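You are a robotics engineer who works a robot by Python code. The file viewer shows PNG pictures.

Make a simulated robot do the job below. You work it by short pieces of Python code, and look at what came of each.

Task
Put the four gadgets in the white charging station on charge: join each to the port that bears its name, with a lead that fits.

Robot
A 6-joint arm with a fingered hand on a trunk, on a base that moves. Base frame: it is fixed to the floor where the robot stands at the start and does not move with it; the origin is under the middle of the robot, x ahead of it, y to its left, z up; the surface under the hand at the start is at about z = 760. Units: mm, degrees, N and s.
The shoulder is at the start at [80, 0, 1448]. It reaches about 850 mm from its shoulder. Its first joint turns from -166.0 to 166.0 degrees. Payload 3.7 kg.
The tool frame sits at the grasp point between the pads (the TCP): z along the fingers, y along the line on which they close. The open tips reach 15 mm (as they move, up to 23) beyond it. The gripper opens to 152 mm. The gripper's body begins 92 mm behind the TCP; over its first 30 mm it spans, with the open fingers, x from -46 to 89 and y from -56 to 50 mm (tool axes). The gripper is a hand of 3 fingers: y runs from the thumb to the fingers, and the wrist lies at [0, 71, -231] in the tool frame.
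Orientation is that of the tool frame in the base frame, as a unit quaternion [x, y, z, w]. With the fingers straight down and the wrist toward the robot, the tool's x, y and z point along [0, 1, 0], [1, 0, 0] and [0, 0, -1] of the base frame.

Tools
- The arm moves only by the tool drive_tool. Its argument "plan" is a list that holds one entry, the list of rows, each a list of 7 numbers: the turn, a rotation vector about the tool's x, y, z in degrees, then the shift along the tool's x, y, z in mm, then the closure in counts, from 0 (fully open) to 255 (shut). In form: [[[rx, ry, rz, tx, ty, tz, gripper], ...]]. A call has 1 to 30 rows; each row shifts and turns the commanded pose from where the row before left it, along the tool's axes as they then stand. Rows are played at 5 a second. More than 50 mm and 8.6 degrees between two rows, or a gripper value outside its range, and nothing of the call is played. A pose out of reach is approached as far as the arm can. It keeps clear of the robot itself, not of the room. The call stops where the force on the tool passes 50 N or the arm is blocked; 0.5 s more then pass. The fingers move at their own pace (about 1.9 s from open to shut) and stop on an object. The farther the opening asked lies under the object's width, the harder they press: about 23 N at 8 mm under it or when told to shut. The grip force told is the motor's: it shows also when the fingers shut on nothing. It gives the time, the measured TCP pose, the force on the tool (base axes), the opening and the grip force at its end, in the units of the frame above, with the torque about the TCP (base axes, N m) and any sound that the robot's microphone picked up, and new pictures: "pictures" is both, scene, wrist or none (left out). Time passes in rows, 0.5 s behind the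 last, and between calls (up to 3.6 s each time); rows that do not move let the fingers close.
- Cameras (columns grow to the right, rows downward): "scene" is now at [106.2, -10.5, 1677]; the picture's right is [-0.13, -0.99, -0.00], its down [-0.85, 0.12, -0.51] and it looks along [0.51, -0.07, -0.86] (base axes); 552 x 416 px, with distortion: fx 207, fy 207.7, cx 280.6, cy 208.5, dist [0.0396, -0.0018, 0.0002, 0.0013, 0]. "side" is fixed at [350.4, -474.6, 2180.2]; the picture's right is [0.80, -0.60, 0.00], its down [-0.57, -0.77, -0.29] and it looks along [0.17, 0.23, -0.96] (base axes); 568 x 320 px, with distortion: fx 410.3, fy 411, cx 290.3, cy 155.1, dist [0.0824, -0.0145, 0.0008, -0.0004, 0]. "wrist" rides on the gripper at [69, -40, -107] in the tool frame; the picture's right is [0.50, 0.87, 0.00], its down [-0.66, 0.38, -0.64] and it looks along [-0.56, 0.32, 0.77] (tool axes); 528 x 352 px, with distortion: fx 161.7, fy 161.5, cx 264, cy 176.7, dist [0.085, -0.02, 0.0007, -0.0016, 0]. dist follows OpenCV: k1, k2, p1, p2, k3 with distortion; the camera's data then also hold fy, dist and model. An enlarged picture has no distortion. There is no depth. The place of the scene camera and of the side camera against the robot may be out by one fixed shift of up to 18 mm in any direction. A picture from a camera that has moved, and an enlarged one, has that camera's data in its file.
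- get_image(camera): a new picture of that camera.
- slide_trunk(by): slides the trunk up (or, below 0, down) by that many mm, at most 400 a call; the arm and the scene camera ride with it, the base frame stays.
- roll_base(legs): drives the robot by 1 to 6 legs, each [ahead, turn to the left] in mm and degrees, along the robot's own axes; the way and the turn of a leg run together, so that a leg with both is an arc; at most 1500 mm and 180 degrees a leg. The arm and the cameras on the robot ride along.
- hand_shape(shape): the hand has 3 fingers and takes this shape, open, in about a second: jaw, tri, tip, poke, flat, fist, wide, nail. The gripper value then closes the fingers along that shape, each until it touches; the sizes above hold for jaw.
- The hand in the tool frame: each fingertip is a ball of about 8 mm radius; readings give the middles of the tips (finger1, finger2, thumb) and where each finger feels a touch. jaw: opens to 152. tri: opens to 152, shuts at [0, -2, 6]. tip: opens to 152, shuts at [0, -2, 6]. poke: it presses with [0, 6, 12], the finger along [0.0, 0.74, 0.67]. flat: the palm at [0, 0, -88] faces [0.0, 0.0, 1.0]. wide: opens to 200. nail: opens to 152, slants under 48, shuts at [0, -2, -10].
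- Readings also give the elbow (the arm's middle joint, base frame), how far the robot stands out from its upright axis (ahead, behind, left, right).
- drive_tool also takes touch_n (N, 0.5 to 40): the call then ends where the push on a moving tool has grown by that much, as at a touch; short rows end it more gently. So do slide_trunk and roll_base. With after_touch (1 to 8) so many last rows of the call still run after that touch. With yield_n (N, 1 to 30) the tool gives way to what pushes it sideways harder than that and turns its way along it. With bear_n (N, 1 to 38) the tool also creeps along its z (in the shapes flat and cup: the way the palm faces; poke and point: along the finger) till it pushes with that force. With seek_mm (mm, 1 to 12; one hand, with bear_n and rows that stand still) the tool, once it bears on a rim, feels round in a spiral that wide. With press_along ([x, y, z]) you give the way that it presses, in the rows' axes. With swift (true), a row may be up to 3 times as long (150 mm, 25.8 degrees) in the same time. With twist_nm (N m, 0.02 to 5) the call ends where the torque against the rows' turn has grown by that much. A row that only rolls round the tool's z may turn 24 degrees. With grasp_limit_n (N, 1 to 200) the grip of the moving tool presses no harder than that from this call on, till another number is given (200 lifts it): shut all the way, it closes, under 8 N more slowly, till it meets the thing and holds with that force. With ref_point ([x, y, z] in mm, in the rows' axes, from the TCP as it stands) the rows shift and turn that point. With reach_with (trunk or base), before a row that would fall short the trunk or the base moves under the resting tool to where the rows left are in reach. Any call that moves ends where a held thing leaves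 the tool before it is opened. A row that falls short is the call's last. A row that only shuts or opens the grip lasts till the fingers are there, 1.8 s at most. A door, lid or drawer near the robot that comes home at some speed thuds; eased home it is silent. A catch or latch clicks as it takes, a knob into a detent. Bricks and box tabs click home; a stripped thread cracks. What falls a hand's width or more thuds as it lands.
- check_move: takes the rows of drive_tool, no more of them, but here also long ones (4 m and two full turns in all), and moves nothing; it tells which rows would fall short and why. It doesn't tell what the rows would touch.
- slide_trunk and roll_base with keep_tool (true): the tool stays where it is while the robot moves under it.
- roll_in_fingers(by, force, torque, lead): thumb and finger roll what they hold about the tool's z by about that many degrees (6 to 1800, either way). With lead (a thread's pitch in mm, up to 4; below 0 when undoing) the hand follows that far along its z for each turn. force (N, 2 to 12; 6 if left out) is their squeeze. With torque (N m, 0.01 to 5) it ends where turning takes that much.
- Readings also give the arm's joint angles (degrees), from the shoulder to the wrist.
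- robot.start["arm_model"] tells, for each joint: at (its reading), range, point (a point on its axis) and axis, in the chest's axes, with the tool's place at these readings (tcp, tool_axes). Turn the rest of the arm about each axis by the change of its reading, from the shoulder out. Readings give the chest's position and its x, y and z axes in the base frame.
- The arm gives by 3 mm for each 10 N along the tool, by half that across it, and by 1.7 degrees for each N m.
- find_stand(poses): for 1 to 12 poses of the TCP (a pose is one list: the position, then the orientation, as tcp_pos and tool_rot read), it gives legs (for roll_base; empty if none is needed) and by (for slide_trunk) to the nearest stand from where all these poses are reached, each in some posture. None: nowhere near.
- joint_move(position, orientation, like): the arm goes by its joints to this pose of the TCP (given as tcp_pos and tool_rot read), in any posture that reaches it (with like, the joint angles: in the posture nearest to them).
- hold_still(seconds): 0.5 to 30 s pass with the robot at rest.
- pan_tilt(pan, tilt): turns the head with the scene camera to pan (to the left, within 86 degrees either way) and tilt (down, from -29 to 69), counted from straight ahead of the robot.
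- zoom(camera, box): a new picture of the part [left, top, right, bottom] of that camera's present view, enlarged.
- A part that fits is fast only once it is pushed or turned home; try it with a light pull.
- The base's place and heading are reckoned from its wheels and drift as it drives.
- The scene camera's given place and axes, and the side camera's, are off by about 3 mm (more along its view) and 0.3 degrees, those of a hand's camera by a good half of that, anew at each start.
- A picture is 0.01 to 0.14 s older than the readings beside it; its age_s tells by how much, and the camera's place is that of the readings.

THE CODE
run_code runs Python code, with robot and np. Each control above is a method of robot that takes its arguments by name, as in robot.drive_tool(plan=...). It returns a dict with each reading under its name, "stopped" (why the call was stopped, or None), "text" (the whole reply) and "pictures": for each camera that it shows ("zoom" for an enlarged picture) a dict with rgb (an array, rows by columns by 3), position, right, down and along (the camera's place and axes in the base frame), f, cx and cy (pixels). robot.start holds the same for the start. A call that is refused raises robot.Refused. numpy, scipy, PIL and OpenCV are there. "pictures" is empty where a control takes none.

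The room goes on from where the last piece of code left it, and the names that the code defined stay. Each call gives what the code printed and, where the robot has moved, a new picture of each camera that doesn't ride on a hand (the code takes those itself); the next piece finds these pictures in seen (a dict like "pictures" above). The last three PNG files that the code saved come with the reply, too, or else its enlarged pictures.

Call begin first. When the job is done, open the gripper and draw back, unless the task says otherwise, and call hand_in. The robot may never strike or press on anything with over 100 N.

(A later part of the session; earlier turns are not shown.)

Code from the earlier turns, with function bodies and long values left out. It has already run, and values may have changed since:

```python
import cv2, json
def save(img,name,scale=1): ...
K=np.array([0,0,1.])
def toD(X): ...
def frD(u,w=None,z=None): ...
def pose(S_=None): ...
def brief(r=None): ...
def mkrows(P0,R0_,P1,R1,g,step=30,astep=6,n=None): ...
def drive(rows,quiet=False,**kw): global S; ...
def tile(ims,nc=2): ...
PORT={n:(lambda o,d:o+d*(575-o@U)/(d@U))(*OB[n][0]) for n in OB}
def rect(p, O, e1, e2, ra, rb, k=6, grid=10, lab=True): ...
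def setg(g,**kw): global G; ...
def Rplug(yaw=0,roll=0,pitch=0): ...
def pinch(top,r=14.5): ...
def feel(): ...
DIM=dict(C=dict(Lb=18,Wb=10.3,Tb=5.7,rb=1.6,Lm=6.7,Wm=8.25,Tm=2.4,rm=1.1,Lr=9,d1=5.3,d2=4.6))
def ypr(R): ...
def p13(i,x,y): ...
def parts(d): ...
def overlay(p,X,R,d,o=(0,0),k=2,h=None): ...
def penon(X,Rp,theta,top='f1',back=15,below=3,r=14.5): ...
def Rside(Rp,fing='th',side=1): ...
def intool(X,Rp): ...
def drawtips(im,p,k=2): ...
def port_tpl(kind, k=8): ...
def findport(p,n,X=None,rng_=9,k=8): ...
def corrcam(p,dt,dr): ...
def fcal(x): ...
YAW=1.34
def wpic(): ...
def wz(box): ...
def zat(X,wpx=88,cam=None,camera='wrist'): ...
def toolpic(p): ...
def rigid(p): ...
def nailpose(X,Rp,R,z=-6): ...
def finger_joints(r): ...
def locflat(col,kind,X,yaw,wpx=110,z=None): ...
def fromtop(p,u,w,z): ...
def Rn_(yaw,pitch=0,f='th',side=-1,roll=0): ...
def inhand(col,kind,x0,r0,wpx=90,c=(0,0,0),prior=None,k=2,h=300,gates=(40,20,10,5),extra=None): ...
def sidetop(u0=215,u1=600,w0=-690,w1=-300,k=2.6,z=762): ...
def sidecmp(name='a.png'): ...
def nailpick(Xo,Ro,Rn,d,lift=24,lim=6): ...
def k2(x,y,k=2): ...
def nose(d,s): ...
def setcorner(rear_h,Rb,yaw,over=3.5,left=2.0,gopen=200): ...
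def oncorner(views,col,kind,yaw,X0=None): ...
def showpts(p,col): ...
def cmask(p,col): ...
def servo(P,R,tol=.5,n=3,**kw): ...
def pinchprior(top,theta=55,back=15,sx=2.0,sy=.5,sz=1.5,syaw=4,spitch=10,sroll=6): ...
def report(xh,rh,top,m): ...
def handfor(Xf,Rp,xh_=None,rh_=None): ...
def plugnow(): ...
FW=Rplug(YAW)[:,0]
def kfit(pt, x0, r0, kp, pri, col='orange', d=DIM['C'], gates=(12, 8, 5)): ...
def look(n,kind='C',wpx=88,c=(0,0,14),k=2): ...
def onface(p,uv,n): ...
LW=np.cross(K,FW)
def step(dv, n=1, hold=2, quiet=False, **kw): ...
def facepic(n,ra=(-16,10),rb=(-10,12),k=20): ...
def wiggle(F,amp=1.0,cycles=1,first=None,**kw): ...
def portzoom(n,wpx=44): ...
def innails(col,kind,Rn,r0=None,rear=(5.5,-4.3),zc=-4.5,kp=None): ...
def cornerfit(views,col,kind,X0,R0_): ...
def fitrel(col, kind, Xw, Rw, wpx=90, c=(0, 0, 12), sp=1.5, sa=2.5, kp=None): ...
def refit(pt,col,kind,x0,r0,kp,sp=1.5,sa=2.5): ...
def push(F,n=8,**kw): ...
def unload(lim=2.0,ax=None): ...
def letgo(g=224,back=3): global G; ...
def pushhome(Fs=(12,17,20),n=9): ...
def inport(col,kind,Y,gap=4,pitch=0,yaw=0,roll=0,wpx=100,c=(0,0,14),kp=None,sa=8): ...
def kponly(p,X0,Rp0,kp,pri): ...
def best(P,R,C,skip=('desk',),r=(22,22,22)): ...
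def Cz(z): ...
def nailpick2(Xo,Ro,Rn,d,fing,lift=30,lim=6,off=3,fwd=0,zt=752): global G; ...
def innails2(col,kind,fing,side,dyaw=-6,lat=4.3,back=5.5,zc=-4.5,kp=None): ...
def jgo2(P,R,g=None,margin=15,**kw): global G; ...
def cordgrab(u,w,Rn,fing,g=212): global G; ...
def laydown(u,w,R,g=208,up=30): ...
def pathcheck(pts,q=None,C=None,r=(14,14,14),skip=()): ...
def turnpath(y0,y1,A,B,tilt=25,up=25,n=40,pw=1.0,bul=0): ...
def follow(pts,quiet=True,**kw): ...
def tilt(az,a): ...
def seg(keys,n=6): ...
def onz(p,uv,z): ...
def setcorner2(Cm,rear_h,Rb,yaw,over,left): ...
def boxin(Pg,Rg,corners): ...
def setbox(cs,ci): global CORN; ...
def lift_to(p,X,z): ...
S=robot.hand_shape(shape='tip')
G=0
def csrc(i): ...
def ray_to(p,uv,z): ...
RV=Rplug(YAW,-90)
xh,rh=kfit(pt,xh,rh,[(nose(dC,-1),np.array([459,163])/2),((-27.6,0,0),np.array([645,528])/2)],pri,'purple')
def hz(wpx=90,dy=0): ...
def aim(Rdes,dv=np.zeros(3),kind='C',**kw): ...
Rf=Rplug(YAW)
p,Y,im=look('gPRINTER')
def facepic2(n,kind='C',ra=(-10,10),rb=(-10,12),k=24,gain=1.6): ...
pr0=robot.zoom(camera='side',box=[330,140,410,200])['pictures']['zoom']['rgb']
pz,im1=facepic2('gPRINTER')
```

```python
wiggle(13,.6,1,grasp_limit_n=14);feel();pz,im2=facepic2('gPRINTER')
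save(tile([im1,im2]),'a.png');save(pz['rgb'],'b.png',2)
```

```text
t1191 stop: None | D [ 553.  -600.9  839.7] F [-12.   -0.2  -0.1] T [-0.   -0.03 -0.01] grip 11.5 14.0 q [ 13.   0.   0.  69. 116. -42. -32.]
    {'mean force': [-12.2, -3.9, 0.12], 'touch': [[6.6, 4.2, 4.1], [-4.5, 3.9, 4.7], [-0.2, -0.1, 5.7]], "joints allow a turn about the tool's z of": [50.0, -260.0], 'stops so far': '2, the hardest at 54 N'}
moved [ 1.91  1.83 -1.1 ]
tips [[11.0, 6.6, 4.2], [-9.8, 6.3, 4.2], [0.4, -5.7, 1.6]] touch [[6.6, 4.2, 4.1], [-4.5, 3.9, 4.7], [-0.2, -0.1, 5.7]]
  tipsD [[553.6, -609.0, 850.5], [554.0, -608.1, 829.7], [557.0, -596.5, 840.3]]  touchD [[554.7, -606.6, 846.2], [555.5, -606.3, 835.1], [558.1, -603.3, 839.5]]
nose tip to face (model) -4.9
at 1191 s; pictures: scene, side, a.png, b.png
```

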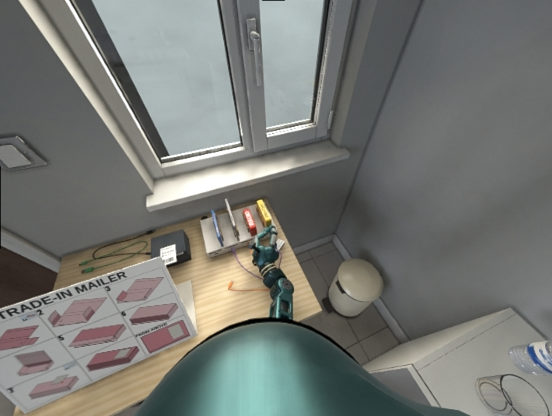

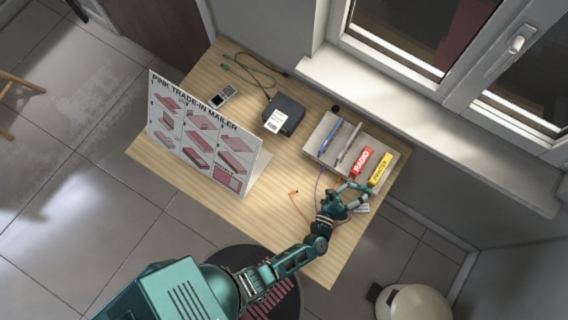

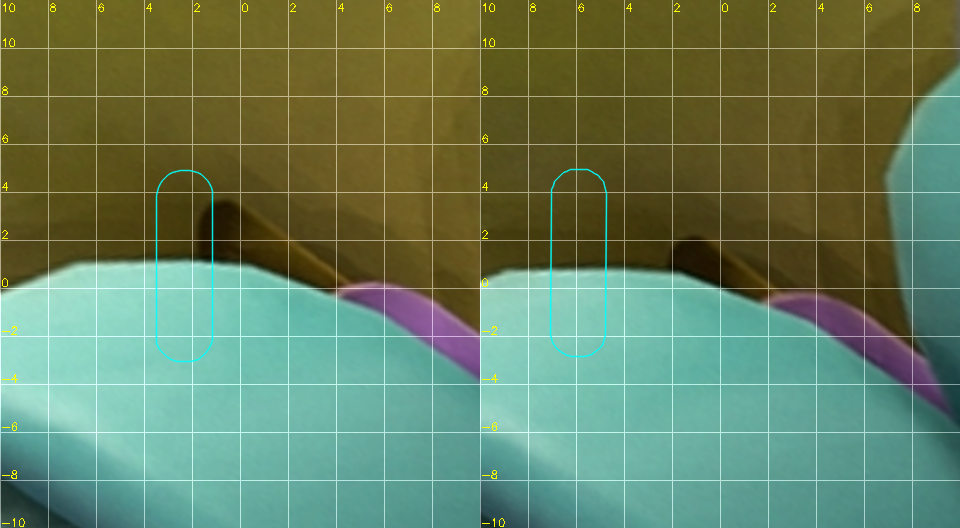

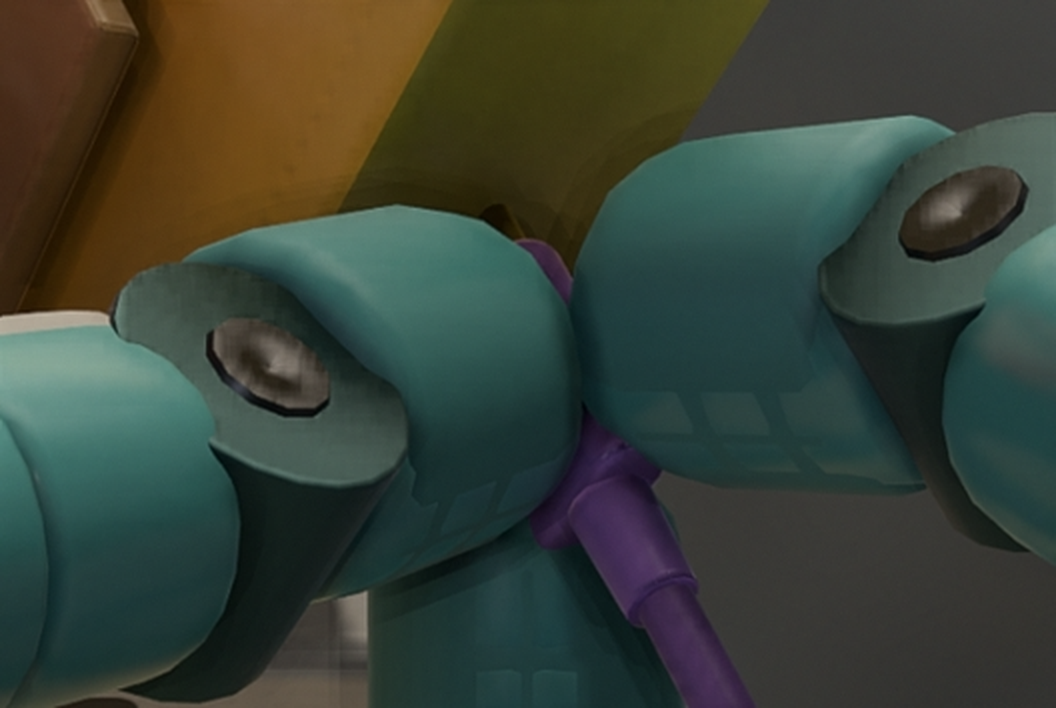

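```python
h=push(16,9);feel();pz,im3=facepic2('gPRINTER')
save(tile([im2,im3]),'a.png');save(pz['rgb'],'b.png',2)
```

```text
push 16 moved [ 1.5 -0.4 -0.5] u 554.5 F [-16.1   0.1   0.5] T [ 0.02  0.   -0.08]   
tips [[11.0, 6.6, 4.2], [-9.8, 6.3, 4.2], [-0.5, -5.4, 2.0]] touch [[5.5, 4.9, 4.5], [-4.4, 3.7, 3.0], [-0.6, -0.4, 3.5]]
  tipsD [[555.1, -609.3, 850.0], [555.5, -608.4, 829.2], [558.7, -597.3, 838.9]]  touchD [[556.2, -607.8, 844.5], [555.5, -605.7, 834.7], [557.8, -602.4, 838.6]]
nose tip to face (model) -6.4
at 1194 s; pictures: scene, side, a.png, b.png
```

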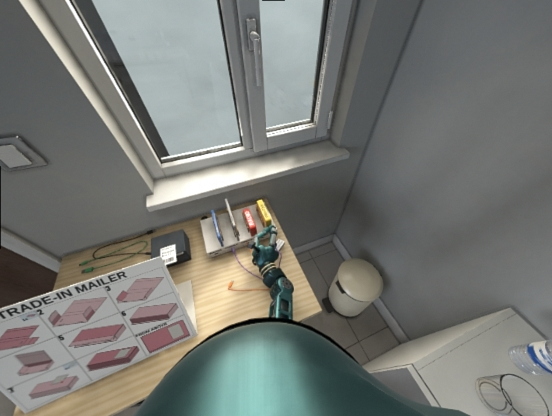

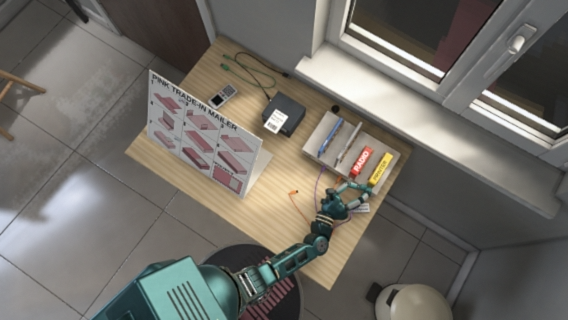

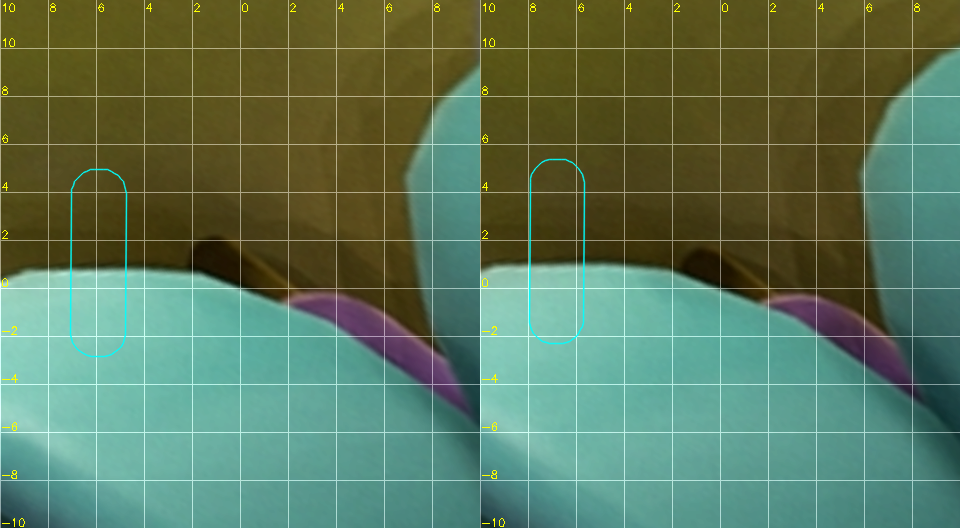

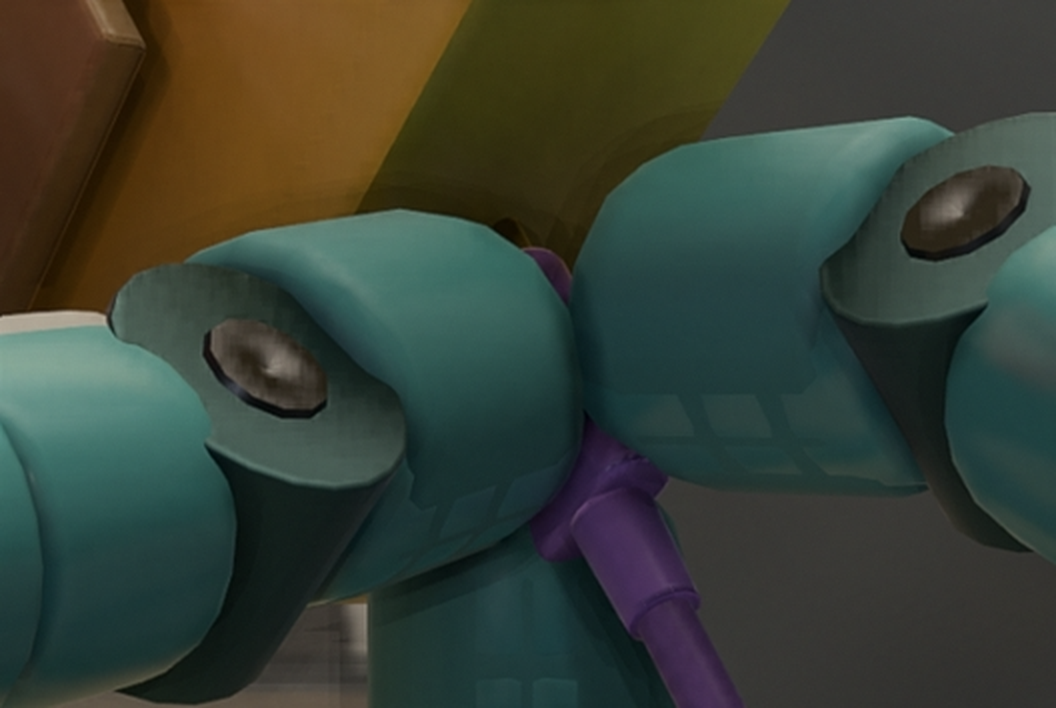

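```python
letgo(222,3)
pz=hz(90);pt=toolpic(pz);save(pz['rgb'],'b.png',2)
P,R=pose()
Xw=PORT['gPRINTER']+frD(0,.5,-2.3)-2.8*FW
x,r,pt,im=fitrel('purple','C',Xw,RV,sp=1.5,sa=3);save(im,'a.png')
print('pinch in plug frame',r.T@(pinch('th',12)-x),'ypr',ypr(R@r),'front',toD(P+R@x))
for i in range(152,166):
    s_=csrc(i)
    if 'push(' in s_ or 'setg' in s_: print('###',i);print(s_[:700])
```

```text
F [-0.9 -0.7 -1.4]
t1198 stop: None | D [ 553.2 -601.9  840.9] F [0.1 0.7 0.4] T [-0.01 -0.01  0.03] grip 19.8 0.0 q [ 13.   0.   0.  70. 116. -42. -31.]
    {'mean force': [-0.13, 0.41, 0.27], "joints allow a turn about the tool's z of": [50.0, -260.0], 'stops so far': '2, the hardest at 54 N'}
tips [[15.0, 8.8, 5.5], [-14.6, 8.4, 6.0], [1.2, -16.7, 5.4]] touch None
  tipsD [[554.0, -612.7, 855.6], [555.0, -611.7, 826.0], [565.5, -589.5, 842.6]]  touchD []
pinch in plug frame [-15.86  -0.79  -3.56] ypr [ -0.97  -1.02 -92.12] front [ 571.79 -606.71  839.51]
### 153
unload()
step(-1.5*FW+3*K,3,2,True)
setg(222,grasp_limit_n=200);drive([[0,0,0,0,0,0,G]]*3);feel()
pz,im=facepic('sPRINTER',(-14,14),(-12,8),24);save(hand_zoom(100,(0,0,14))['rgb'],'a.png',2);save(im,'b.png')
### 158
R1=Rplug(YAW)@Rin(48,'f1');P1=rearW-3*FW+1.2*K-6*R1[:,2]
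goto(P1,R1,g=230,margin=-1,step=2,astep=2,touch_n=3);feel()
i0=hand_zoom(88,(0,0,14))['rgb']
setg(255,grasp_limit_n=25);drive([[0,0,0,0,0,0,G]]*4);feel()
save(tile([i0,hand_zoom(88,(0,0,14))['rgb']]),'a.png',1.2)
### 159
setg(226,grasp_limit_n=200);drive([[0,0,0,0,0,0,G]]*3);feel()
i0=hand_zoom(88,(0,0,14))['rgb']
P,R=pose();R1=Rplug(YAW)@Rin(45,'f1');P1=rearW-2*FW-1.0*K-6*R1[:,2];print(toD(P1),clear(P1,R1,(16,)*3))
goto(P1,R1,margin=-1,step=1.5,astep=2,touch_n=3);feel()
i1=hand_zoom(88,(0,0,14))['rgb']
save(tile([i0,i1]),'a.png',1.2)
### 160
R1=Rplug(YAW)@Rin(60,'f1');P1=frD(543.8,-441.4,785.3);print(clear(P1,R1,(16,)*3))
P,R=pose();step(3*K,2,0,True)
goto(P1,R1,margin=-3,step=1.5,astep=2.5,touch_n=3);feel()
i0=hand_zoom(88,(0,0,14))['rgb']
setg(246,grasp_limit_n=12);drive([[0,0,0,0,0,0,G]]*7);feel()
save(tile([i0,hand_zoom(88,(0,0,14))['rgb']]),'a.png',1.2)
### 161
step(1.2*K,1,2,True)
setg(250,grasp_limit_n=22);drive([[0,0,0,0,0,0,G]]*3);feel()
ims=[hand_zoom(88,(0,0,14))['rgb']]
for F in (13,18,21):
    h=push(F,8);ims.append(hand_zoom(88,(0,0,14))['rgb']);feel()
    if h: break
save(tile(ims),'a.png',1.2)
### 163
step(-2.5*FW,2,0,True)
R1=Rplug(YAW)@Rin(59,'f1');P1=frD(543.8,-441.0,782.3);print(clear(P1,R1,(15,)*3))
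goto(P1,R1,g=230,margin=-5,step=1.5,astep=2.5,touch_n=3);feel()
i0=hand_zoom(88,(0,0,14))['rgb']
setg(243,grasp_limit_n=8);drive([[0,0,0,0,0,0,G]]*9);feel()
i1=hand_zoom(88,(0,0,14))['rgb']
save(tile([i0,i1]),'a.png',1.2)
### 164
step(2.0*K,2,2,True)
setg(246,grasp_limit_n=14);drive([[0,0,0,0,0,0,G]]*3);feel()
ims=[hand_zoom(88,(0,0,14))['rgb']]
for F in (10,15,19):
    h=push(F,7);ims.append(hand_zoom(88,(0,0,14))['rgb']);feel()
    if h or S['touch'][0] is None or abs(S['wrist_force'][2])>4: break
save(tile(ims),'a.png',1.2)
at 1199 s; pictures: scene, side, b.png, a.png
```

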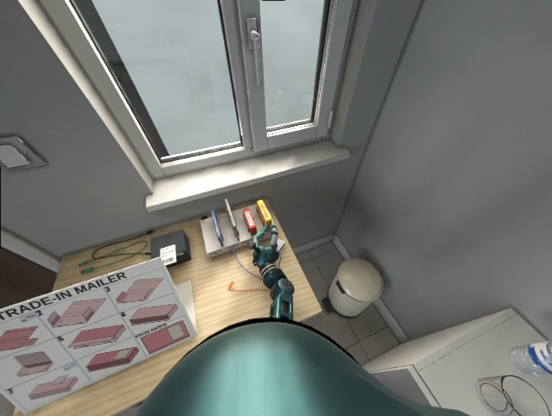

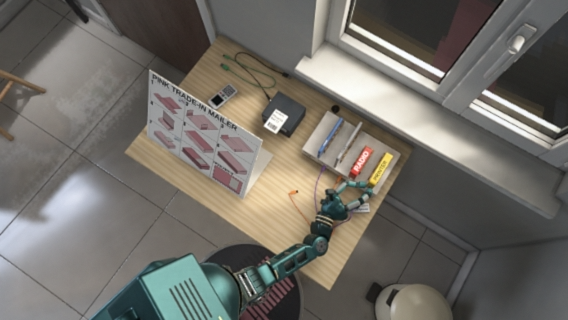

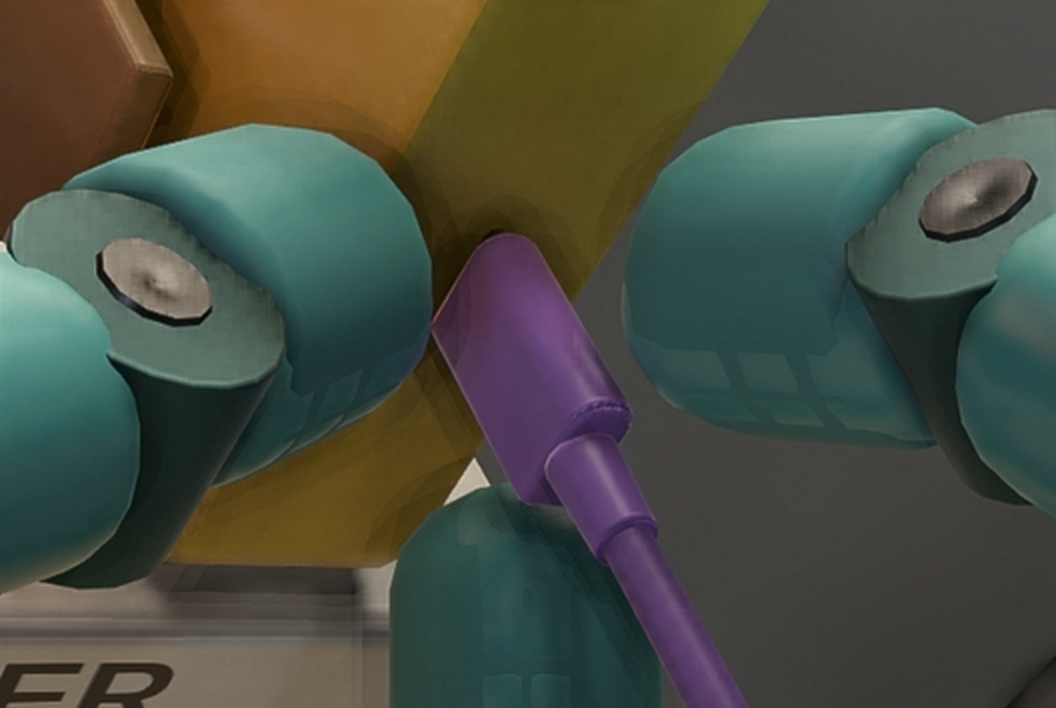

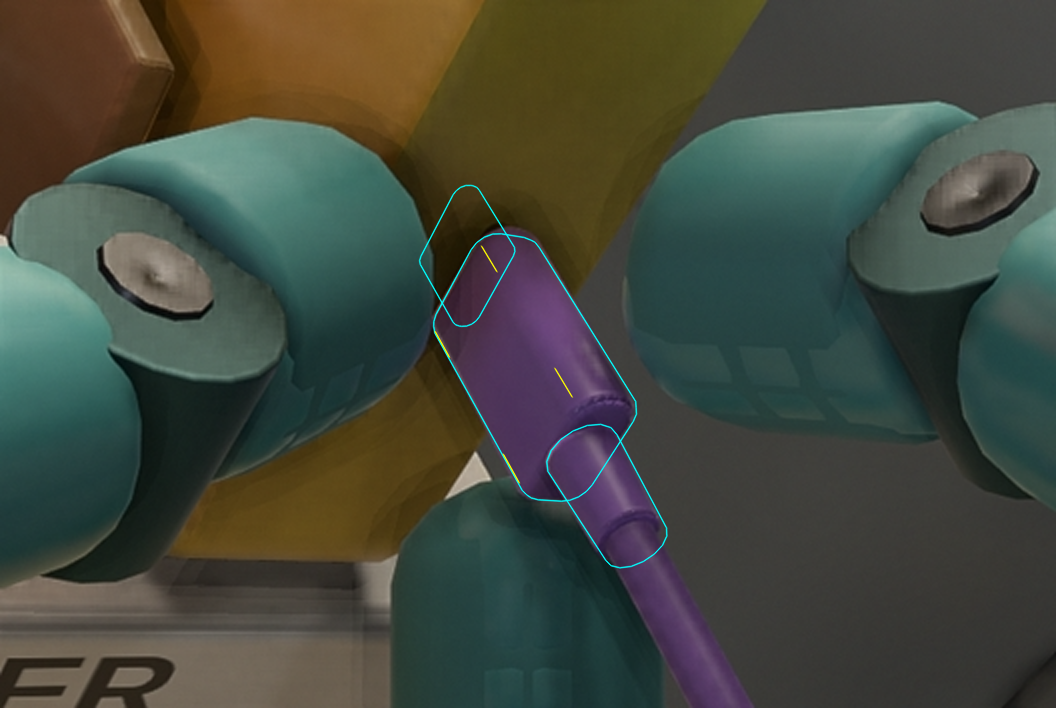

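```python
def regrip_push(x,r,top,back=19.5,below=2.5,Fs=(10,15,19),g=244,lim=12):
    P,R=pose();dv=R@(r@(np.array([-back,0,-below])-r.T@(pinch(top,12)-x)));print('move',Rplug(YAW).T@dv)
    step(dv,3,2,True,touch_n=3)
    setg(g,grasp_limit_n=lim);drive([[0,0,0,0,0,0,G]]*5);feel()
    ims=[hz(80)['rgb']]
    for F in Fs:
        h=push(F,7);ims.append(hz(80)['rgb']);feel()
        Fl=np.array(S['wrist_force']);Fl=Fl-(Fl@FW)*FW
        if h or np.linalg.norm(Fl)>4: break
    return ims
ims=regrip_push(x,r,'th');save(tile(ims),'a.png',1.2)
```

```text
move [-3.61  1.18 -0.77]
t1202 stop: None | D [ 549.  -600.4  840.6] F [-0.7  0.1  0.8] T [-0.03 -0.01  0.  ] grip 10.6 12.0 q [ 13.  -0.   0.  70. 116. -42. -31.]
    {'mean force': [-0.21, -0.04, 0.01], 'touch': [[5.8, 3.0, 5.9], [-4.3, 4.4, 4.8], [-0.2, -1.9, 5.8]], "joints allow a turn about the tool's z of": [50.0, -260.0], 'stops so far': '2, the hardest at 54 N'}
tips [[9.9, 5.8, 5.1], [-10.1, 5.5, 5.9], [-0.5, -7.3, 3.1]] touch [[5.8, 3.0, 5.9], [-4.3, 4.4, 4.8], [-0.2, -1.9, 5.8]]
  tipsD [[550.8, -608.1, 850.3], [551.9, -607.6, 830.3], [555.1, -595.2, 840.3]]  touchD [[552.9, -605.8, 846.3], [551.4, -606.3, 836.2], [555.1, -601.3, 840.4]]
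push 10 moved [ 2.8  1.  -2.3] u 551.8 F [-9.9  0.4  0.5] T [ 0.02 -0.02  0.01]   
tips [[11.3, 6.5, 5.1], [-10.1, 5.5, 5.9], [-0.8, -6.5, 3.2]] touch [[4.3, 4.6, 3.9], [-4.6, 4.2, 4.3], [0.5, -0.6, 4.5]]
  tipsD [[553.3, -607.7, 849.4], [554.7, -606.5, 828.0], [557.6, -594.9, 837.7]]  touchD [[553.1, -605.2, 842.4], [553.8, -604.8, 833.6], [556.1, -600.8, 838.8]]
push 15 moved [2.1 0.7 0.6] u 553.9 F [-15.   -0.1   0.6] T [ 0.01 -0.04 -0.08]   
tips [[11.3, 6.5, 5.1], [-10.1, 5.5, 5.9], [-0.8, -6.5, 3.2]] touch [[6.0, 3.8, 4.3], [-5.1, 4.0, 4.3], [-0.1, 0.0, 4.7]]
  tipsD [[555.3, -607.0, 850.0], [556.8, -605.8, 828.6], [559.7, -594.2, 838.3]]  touchD [[555.9, -604.0, 844.8], [555.9, -603.9, 833.7], [558.0, -600.7, 838.8]]
push 19 moved [1.3 0.3 0.9] u 555.2 F [-18.1  -0.    0.7] T [-0.05 -0.05 -0.12]   
tips [[11.3, 6.5, 5.1], [-10.1, 5.5, 5.9], [-0.2, -5.4, 2.1]] touch [[6.5, 4.8, 4.5], [-4.9, 3.5, 4.7], [-0.3, 0.5, 3.8]]
  tipsD [[556.6, -606.6, 850.9], [558.1, -605.4, 829.5], [559.5, -594.3, 839.8]]  touchD [[556.9, -604.7, 846.1], [557.8, -603.3, 834.8], [558.3, -600.3, 839.5]]
at 1207 s; pictures: scene, side, a.png
```

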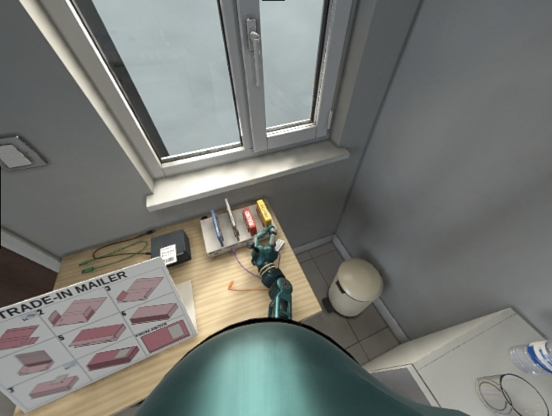

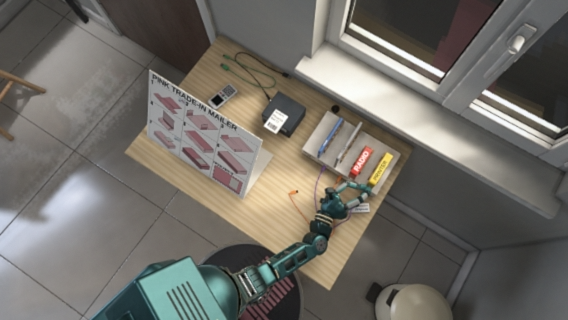

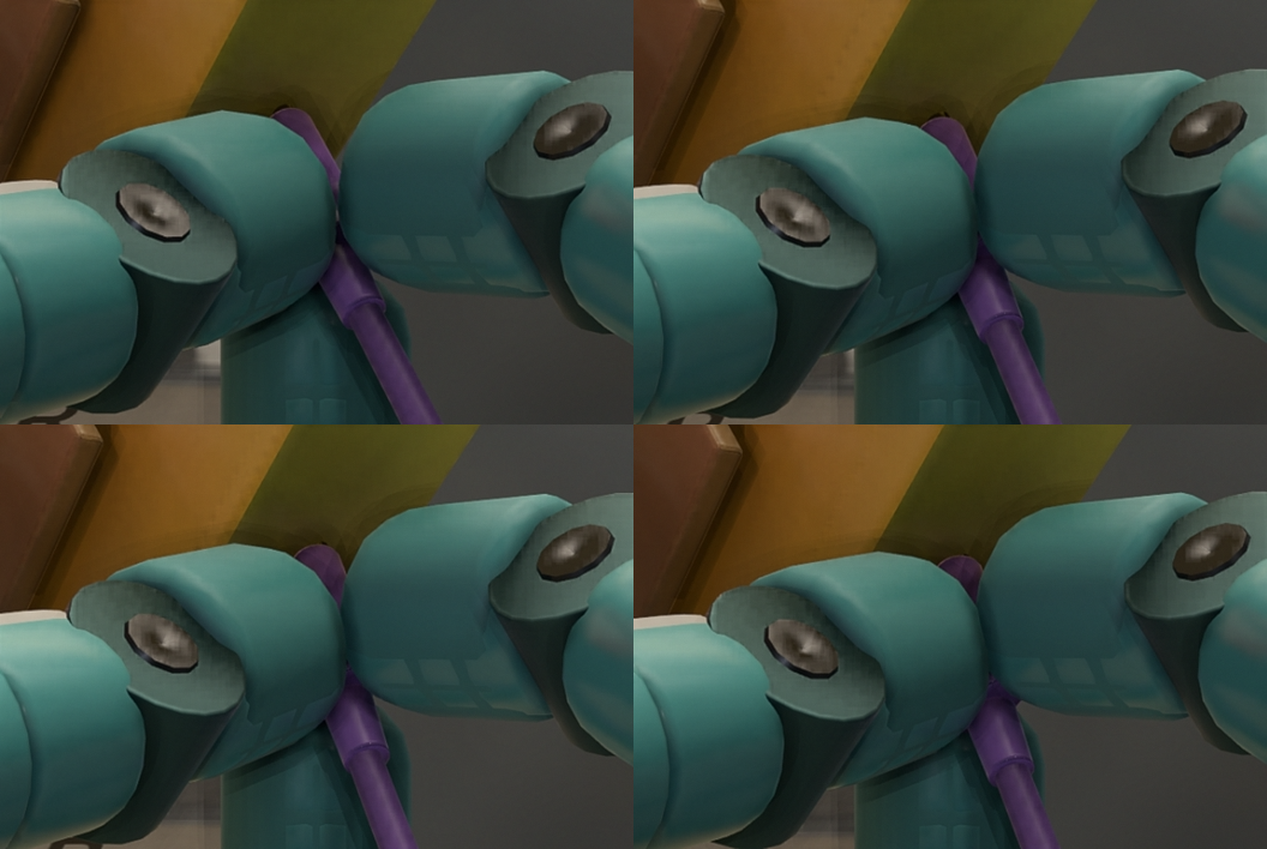

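```python
step(-1.5*LW,2,1,True)
letgo(222,3)
pz=hz(90);pt=toolpic(pz);save(pz['rgb'],'b.png',2)
pr1=robot.zoom(camera='side',box=[330,140,410,200])['pictures']['zoom']['rgb']
save(tile([pr0,pr1]),'c.png')
P,R=pose()
x,r,pt,im=fitrel('purple','C',PORT['gPRINTER']+frD(0,.5,-2.3)-1.5*FW,RV,sp=1.5,sa=4);save(im,'a.png')
print('pinch in plug frame',r.T@(pinch('th',12)-x),'ypr',ypr(R@r),'front',toD(P+R@x))
```

```text
F [-1.6  2.6  0.5]
t1213 stop: None | D [ 550.8 -601.3  839.4] F [-0.3  0.2 -0.2] T [ 0.02 -0.03  0.01] grip 20.2 0.1 q [ 13.  -0.   0.  70. 116. -42. -31.]
    {'mean force': [0.24, -0.17, 0.15], "joints allow a turn about the tool's z of": [50.0, -260.0], 'stops so far': '2, the hardest at 54 N'}
tips [[14.1, 9.5, 5.6], [-15.2, 9.3, 6.5], [0.1, -18.7, 6.0]] touch None
  tipsD [[551.4, -612.7, 853.2], [552.6, -612.1, 823.9], [564.5, -587.3, 840.1]]  touchD []
pinch in plug frame [-18.26  -0.15  -3.63] ypr [ -0.23  -0.5  -91.15] front [ 571.74 -605.84  838.82]
at 1213 s; pictures: scene, side, b.png, c.png, a.png
```

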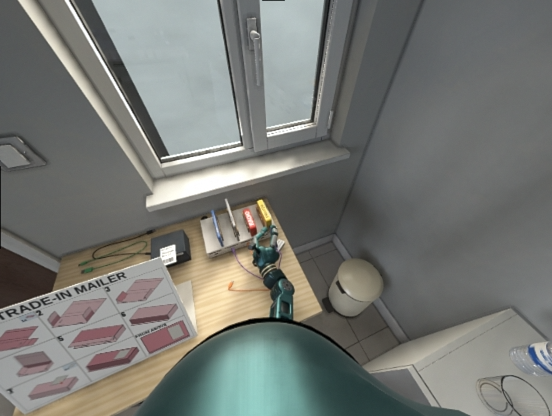

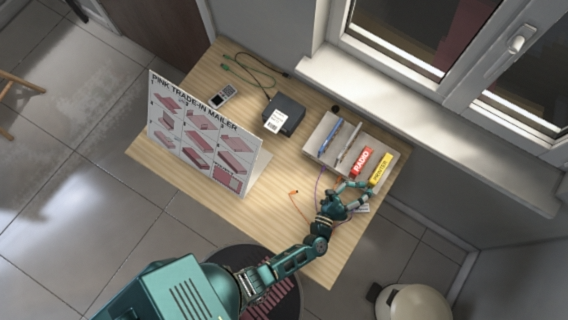

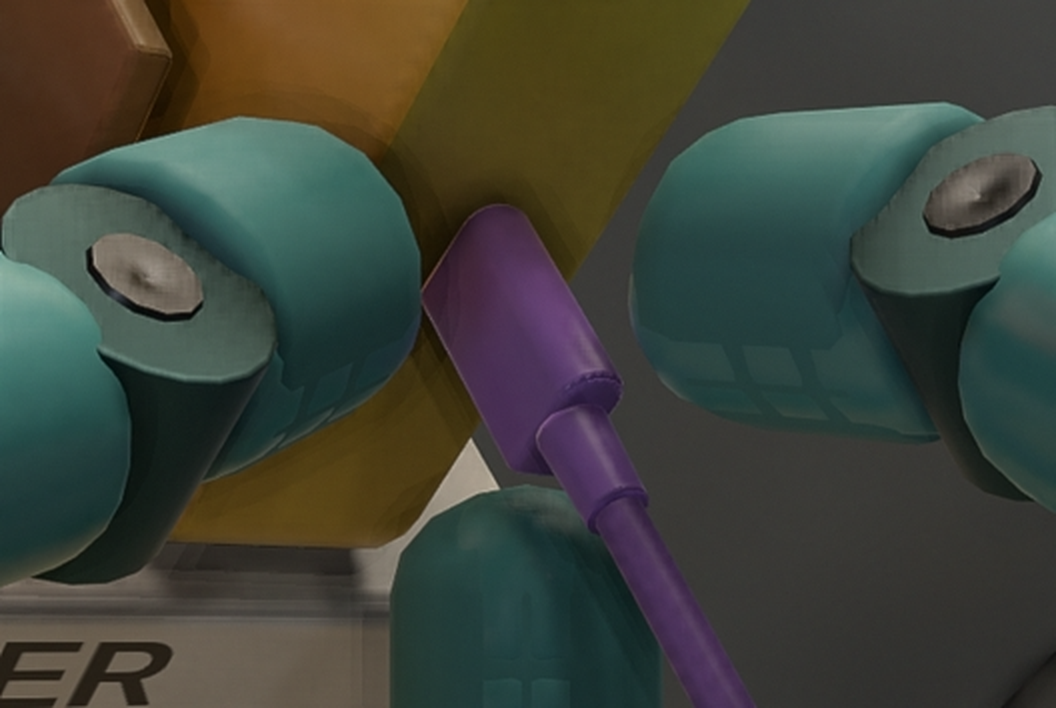

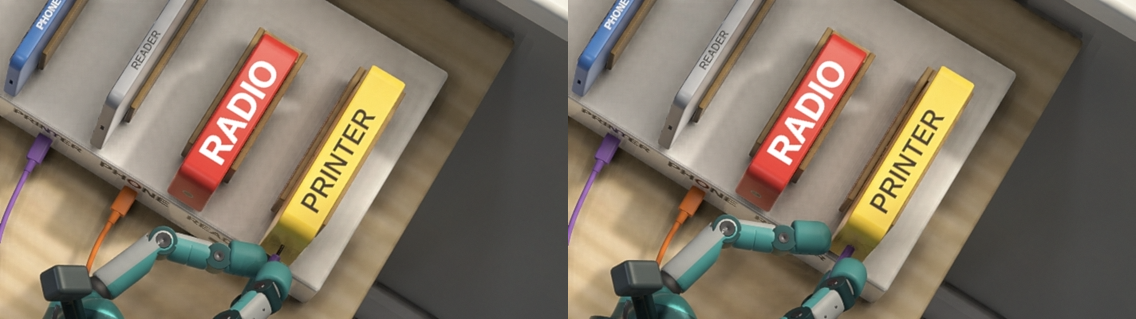

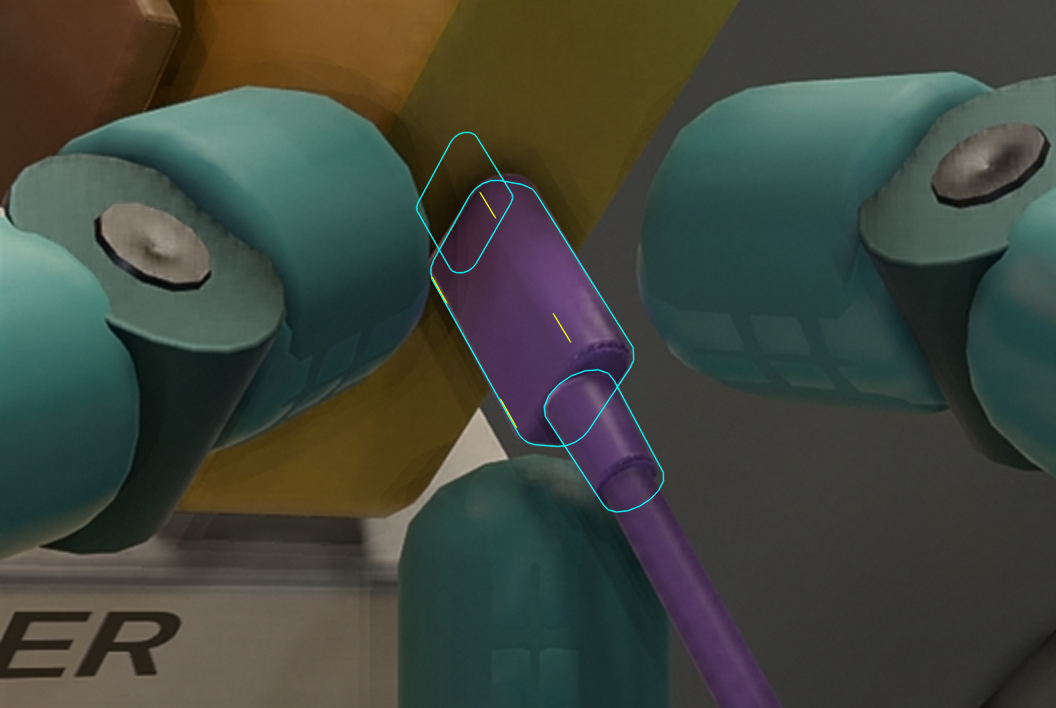

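```python
HEARD=[]
def drive(rows,quiet=False,**kw):
    global S
    for i in range(0,len(rows),30):
        S=robot.drive_tool(plan=[rows[i:i+30]],**kw)
        if 'heard' in S: HEARD.append((S['clock'],S['heard']));print('  *** HEARD',S['heard'],'at',round(S['clock'],1))
        if S['stopped']: break
    if not quiet or S['stopped']: brief()
    return S
def brief(r=None):
    r=r or S;P,R=pose(r);st=r['stopped']
    print('t%.0f'%r['clock'],('STOP: '+st[:70]) if st else '','| D',toD(P).round(1),'F',toD(r['wrist_force']).round(1),'T',toD(r['wrist_torque']).round(2),'grip',r['grip_width'],r['grip_force'],'q',np.round(r['joint angles']),('mean F '+str(toD(r['mean force']).round(1))) if 'mean force' in r else '')
    extra={k:v for k,v in r.items() if k not in robot.start and k not in ('touch','mean force','stops so far',"joints allow a turn about the tool's z of") and not k.startswith('stopped in')}
    if extra: print('   ',extra)
P,R=pose();dv=R@(r@(np.array([-16,0,-3.3])-r.T@(pinch('th',12)-x)))
step(dv,2,2,True,touch_n=3)
setg(242,grasp_limit_n=9);drive([[0,0,0,0,0,0,G]]*5);feel()
ims=[hz(70)['rgb']]
for d_ in (-.8,-.8):
    step(d_*FW,2,4);ims.append(hz(70)['rgb'])
    if np.array(S['mean force'])@FW>3: break
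save(tile(ims),'a.png',1.2)
```

```text
t1217  | D [ 553.3 -600.4  838.6] F [ 1.2 -0.2  0.8] T [ 0.02  0.02 -0.01] grip 13.3 8.9 q [ 13.   0.   0.  69. 116. -42. -32.] mean F [ 0.7 -0.4  1. ]
tips [[11.3, 5.6, 4.9], [-10.3, 4.8, 3.1], [0.8, -9.5, 3.2]] touch [[5.8, 3.0, 3.4], [-3.8, 3.7, 2.7], [0.3, -3.2, 6.0]]
  tipsD [[555.0, -608.0, 849.7], [554.0, -605.8, 828.2], [560.4, -593.4, 839.7]]  touchD [[554.9, -604.8, 844.3], [554.1, -604.8, 834.7], [560.0, -600.3, 839.0]]
t1219  | D [ 554.5 -601.6  839.2] F [1.5 0.2 0.9] T [-0.    0.02  0.03] grip 14.0 9.2 q [ 13.   0.   0.  69. 116. -42. -31.] mean F [ 0.8 -0.7  0.4]
t1220  | D [ 552.3 -602.   839.2] F [ 1.1 -1.1  1.6] T [0.01 0.03 0.  ] grip 13.6 8.6 q [ 13.   0.   0.  69. 116. -43. -31.] mean F [ 1.  -0.1  0.8]
at 1220 s; pictures: scene, side, a.png
```

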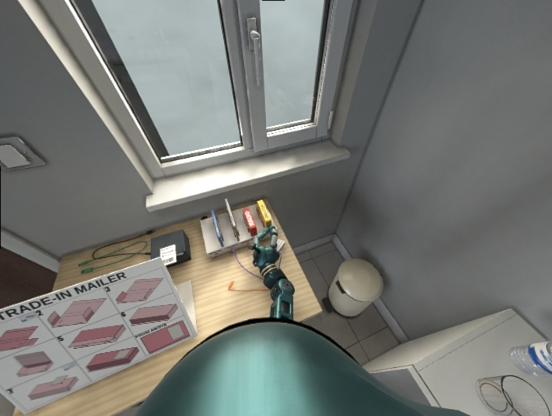

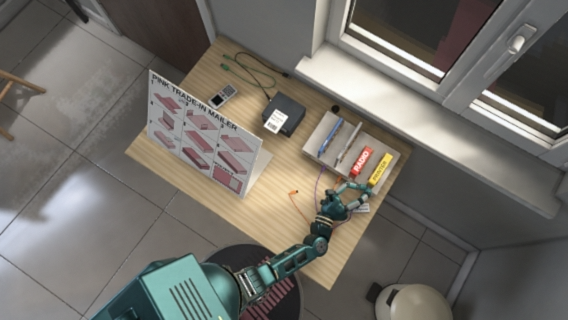

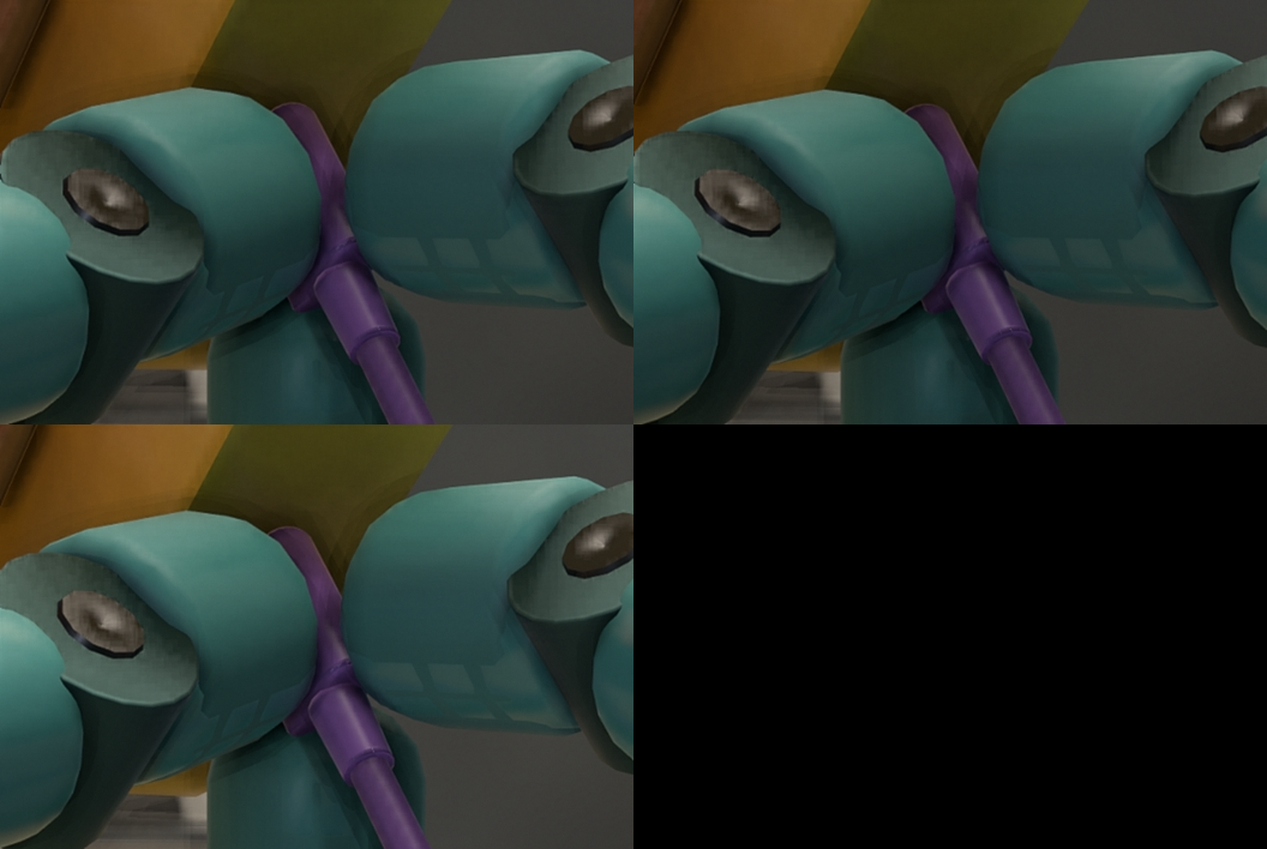

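```python
def pull(F,n=6):
    Pa_,Ra_=pose();ax=[float(x) for x in Ra_.T@(-FW)]
    drive([[0,0,0,0,0,0,G]]*n,True,bear_n=F,press_along=ax)
    print('pull',F,'moved',(Rplug(YAW).T@(pose()[0]-Pa_)).round(1),'F',toD(S['wrist_force']).round(1),S['stopped'] or '')
ims=[hz(70)['rgb']]
pull(3.5,4);ims.append(hz(70)['rgb']);feel()
save(tile(ims),'a.png',1.2)
```

```text
pull 3.5 moved [-2.3 -0.3 -0.4] F [ 1.3 -0.6  1.7] 
tips [[10.0, 6.3, 5.4], [-8.5, 5.3, 3.4], [0.4, -9.9, 2.5]] touch [[5.8, 3.0, 2.8], [-4.0, 2.5, 3.2], [0.4, -4.0, 6.2]]
  tipsD [[551.9, -610.7, 848.6], [550.8, -608.3, 830.1], [556.7, -594.6, 839.5]]  touchD [[551.1, -606.4, 844.5], [551.8, -605.9, 834.7], [557.3, -601.5, 839.3]]
at 1222 s; pictures: scene, side, a.png
```

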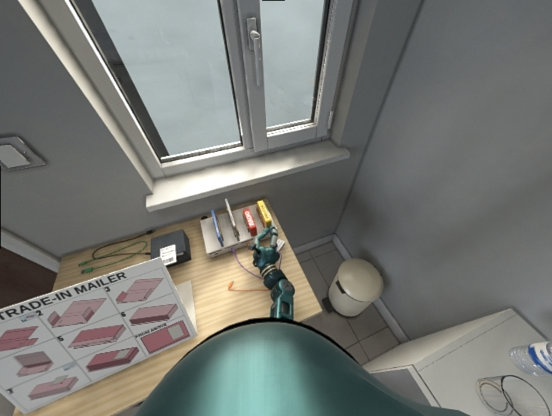

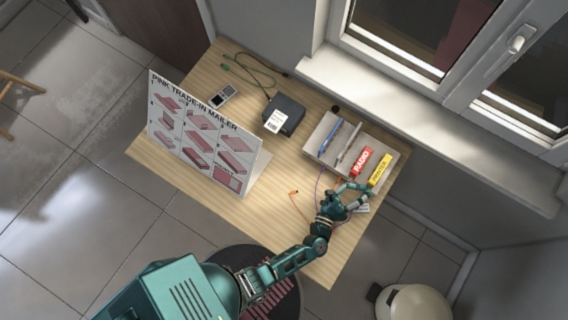

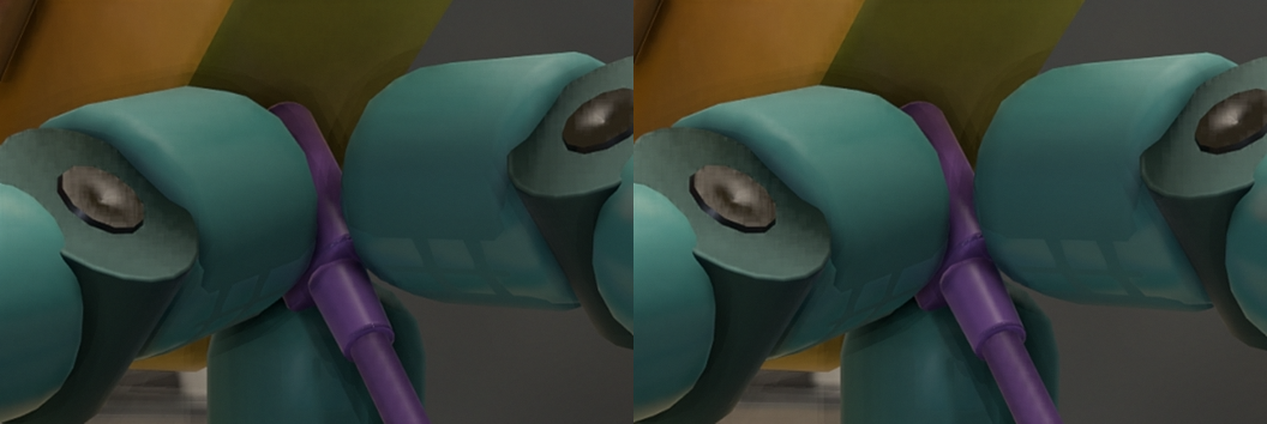

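```python
ims=[hz(70)['rgb']]
pull(4.5,9);ims.append(hz(70)['rgb']);feel();brief()
save(tile(ims),'a.png',1.2)
```

```text
pull 4.5 moved [-6.2  0.1  1.4] F [1.1 0.4 1.1] 
tips [[10.0, 6.3, 5.4], [-8.5, 5.3, 3.4], [0.4, -9.9, 2.5]] touch [[5.7, 1.5, 2.8], [-3.6, 2.6, 2.7], [-0.1, -3.8, 5.6]]
  tipsD [[545.7, -610.7, 850.0], [544.6, -608.4, 831.5], [550.5, -594.7, 840.9]]  touchD [[545.6, -605.1, 845.8], [545.1, -605.8, 836.5], [550.5, -601.5, 840.2]]
t1224  | D [ 543.8 -602.4  840.2] F [1.1 0.4 1.1] T [0.01 0.02 0.  ] grip 13.8 9.4 q [ 14.  -1.   0.  71. 115. -43. -30.] mean F [0.9 0.2 0.7]
at 1224 s; pictures: scene, side, a.png
```

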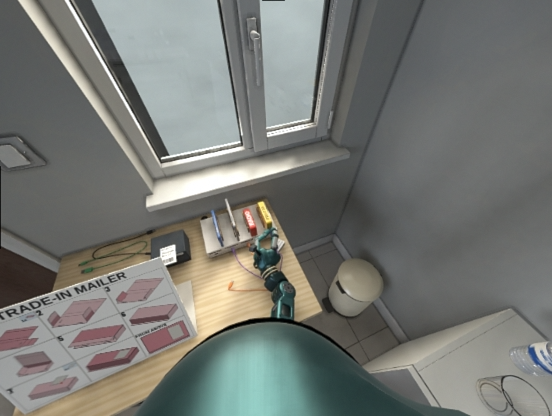

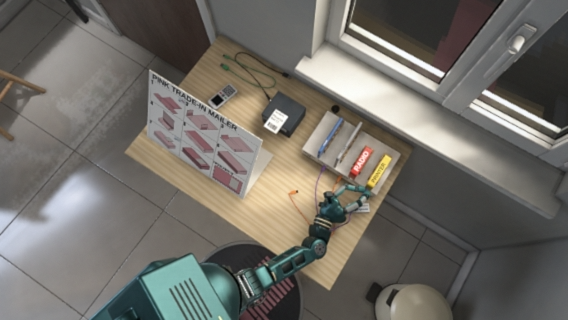

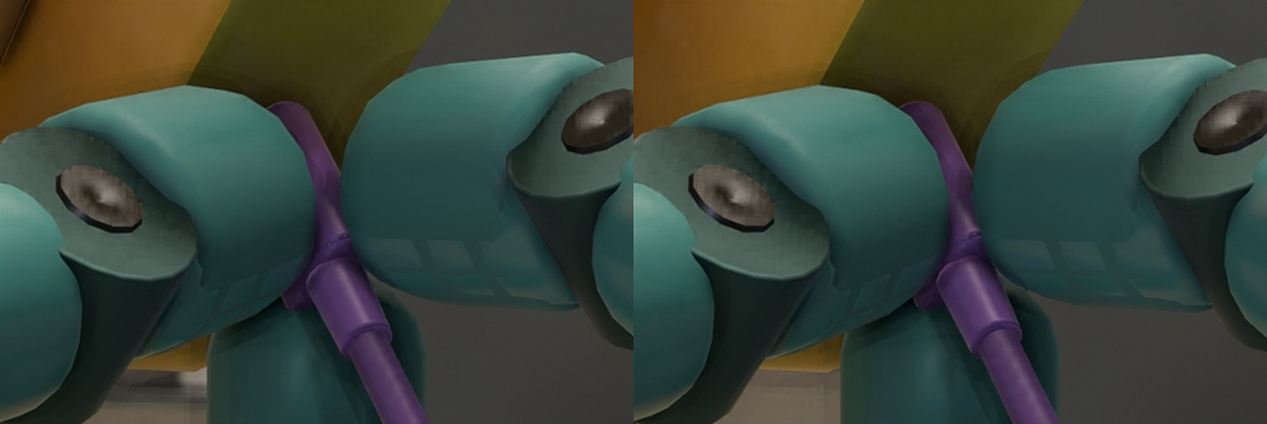

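```python
step(12*FW,12,2,touch_n=3)
ims=[hz(70)['rgb']]
push(8,5);push(13,6,grasp_limit_n=13);ims.append(hz(70)['rgb']);feel()
letgo(222,3)
pz=hz(90);save(tile(ims),'a.png',1.2);save(pz['rgb'],'b.png',2)
pr1=robot.zoom(camera='side',box=[330,140,410,200])['pictures']['zoom']['rgb']
save(tile([pr0,pr1]),'c.png')
```

```text
t1227 STOP: stopped in row 13: the force on the tool changed by as much as was ask | D [ 554.5 -601.9  840.2] F [-0.3  0.   0.3] T [ 0.   -0.02  0.03] grip 13.9 9.0 q [ 13.   0.   0.  69. 116. -42. -31.] 
push 8 moved [ 1.   1.5 -2.1] u 555.5 F [-8.3 -0.6  1.2] T [ 0.03  0.01 -0.01]   
push 13 moved [-0.1  0.1  0.8] u 555.5 F [-11.9  -1.1   1.8] T [ 0.05 -0.01 -0.06]   
tips [[10.2, 5.6, 4.4], [-7.8, 5.0, 4.7], [-0.5, -8.9, 2.5]] touch [[5.6, 1.6, 3.2], [-3.6, 2.2, 2.9], [-0.4, -3.2, 4.6]]
  tipsD [[556.8, -607.5, 848.9], [557.5, -606.5, 830.9], [561.7, -593.4, 838.7]]  touchD [[557.5, -603.2, 844.4], [557.1, -603.3, 835.2], [561.0, -599.4, 838.6]]
F [-0.4  0.3 -0.3]
t1233  | D [ 551.8 -600.9  839.2] F [ 0.5  0.6 -0.5] T [-0.02 -0.02  0.  ] grip 21.7 0.0 q [ 13.   0.   0.  70. 116. -43. -31.] mean F [ 0.5 -0.2 -0.5]
tips [[16.1, 8.8, 6.0], [-15.7, 8.1, 5.8], [0.2, -18.4, 6.4]] touch None
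  tipsD [[553.0, -611.9, 855.0], [553.6, -610.3, 823.2], [565.8, -587.3, 840.0]]  touchD []
at 1233 s; pictures: scene, side, a.png, b.png, c.png
```

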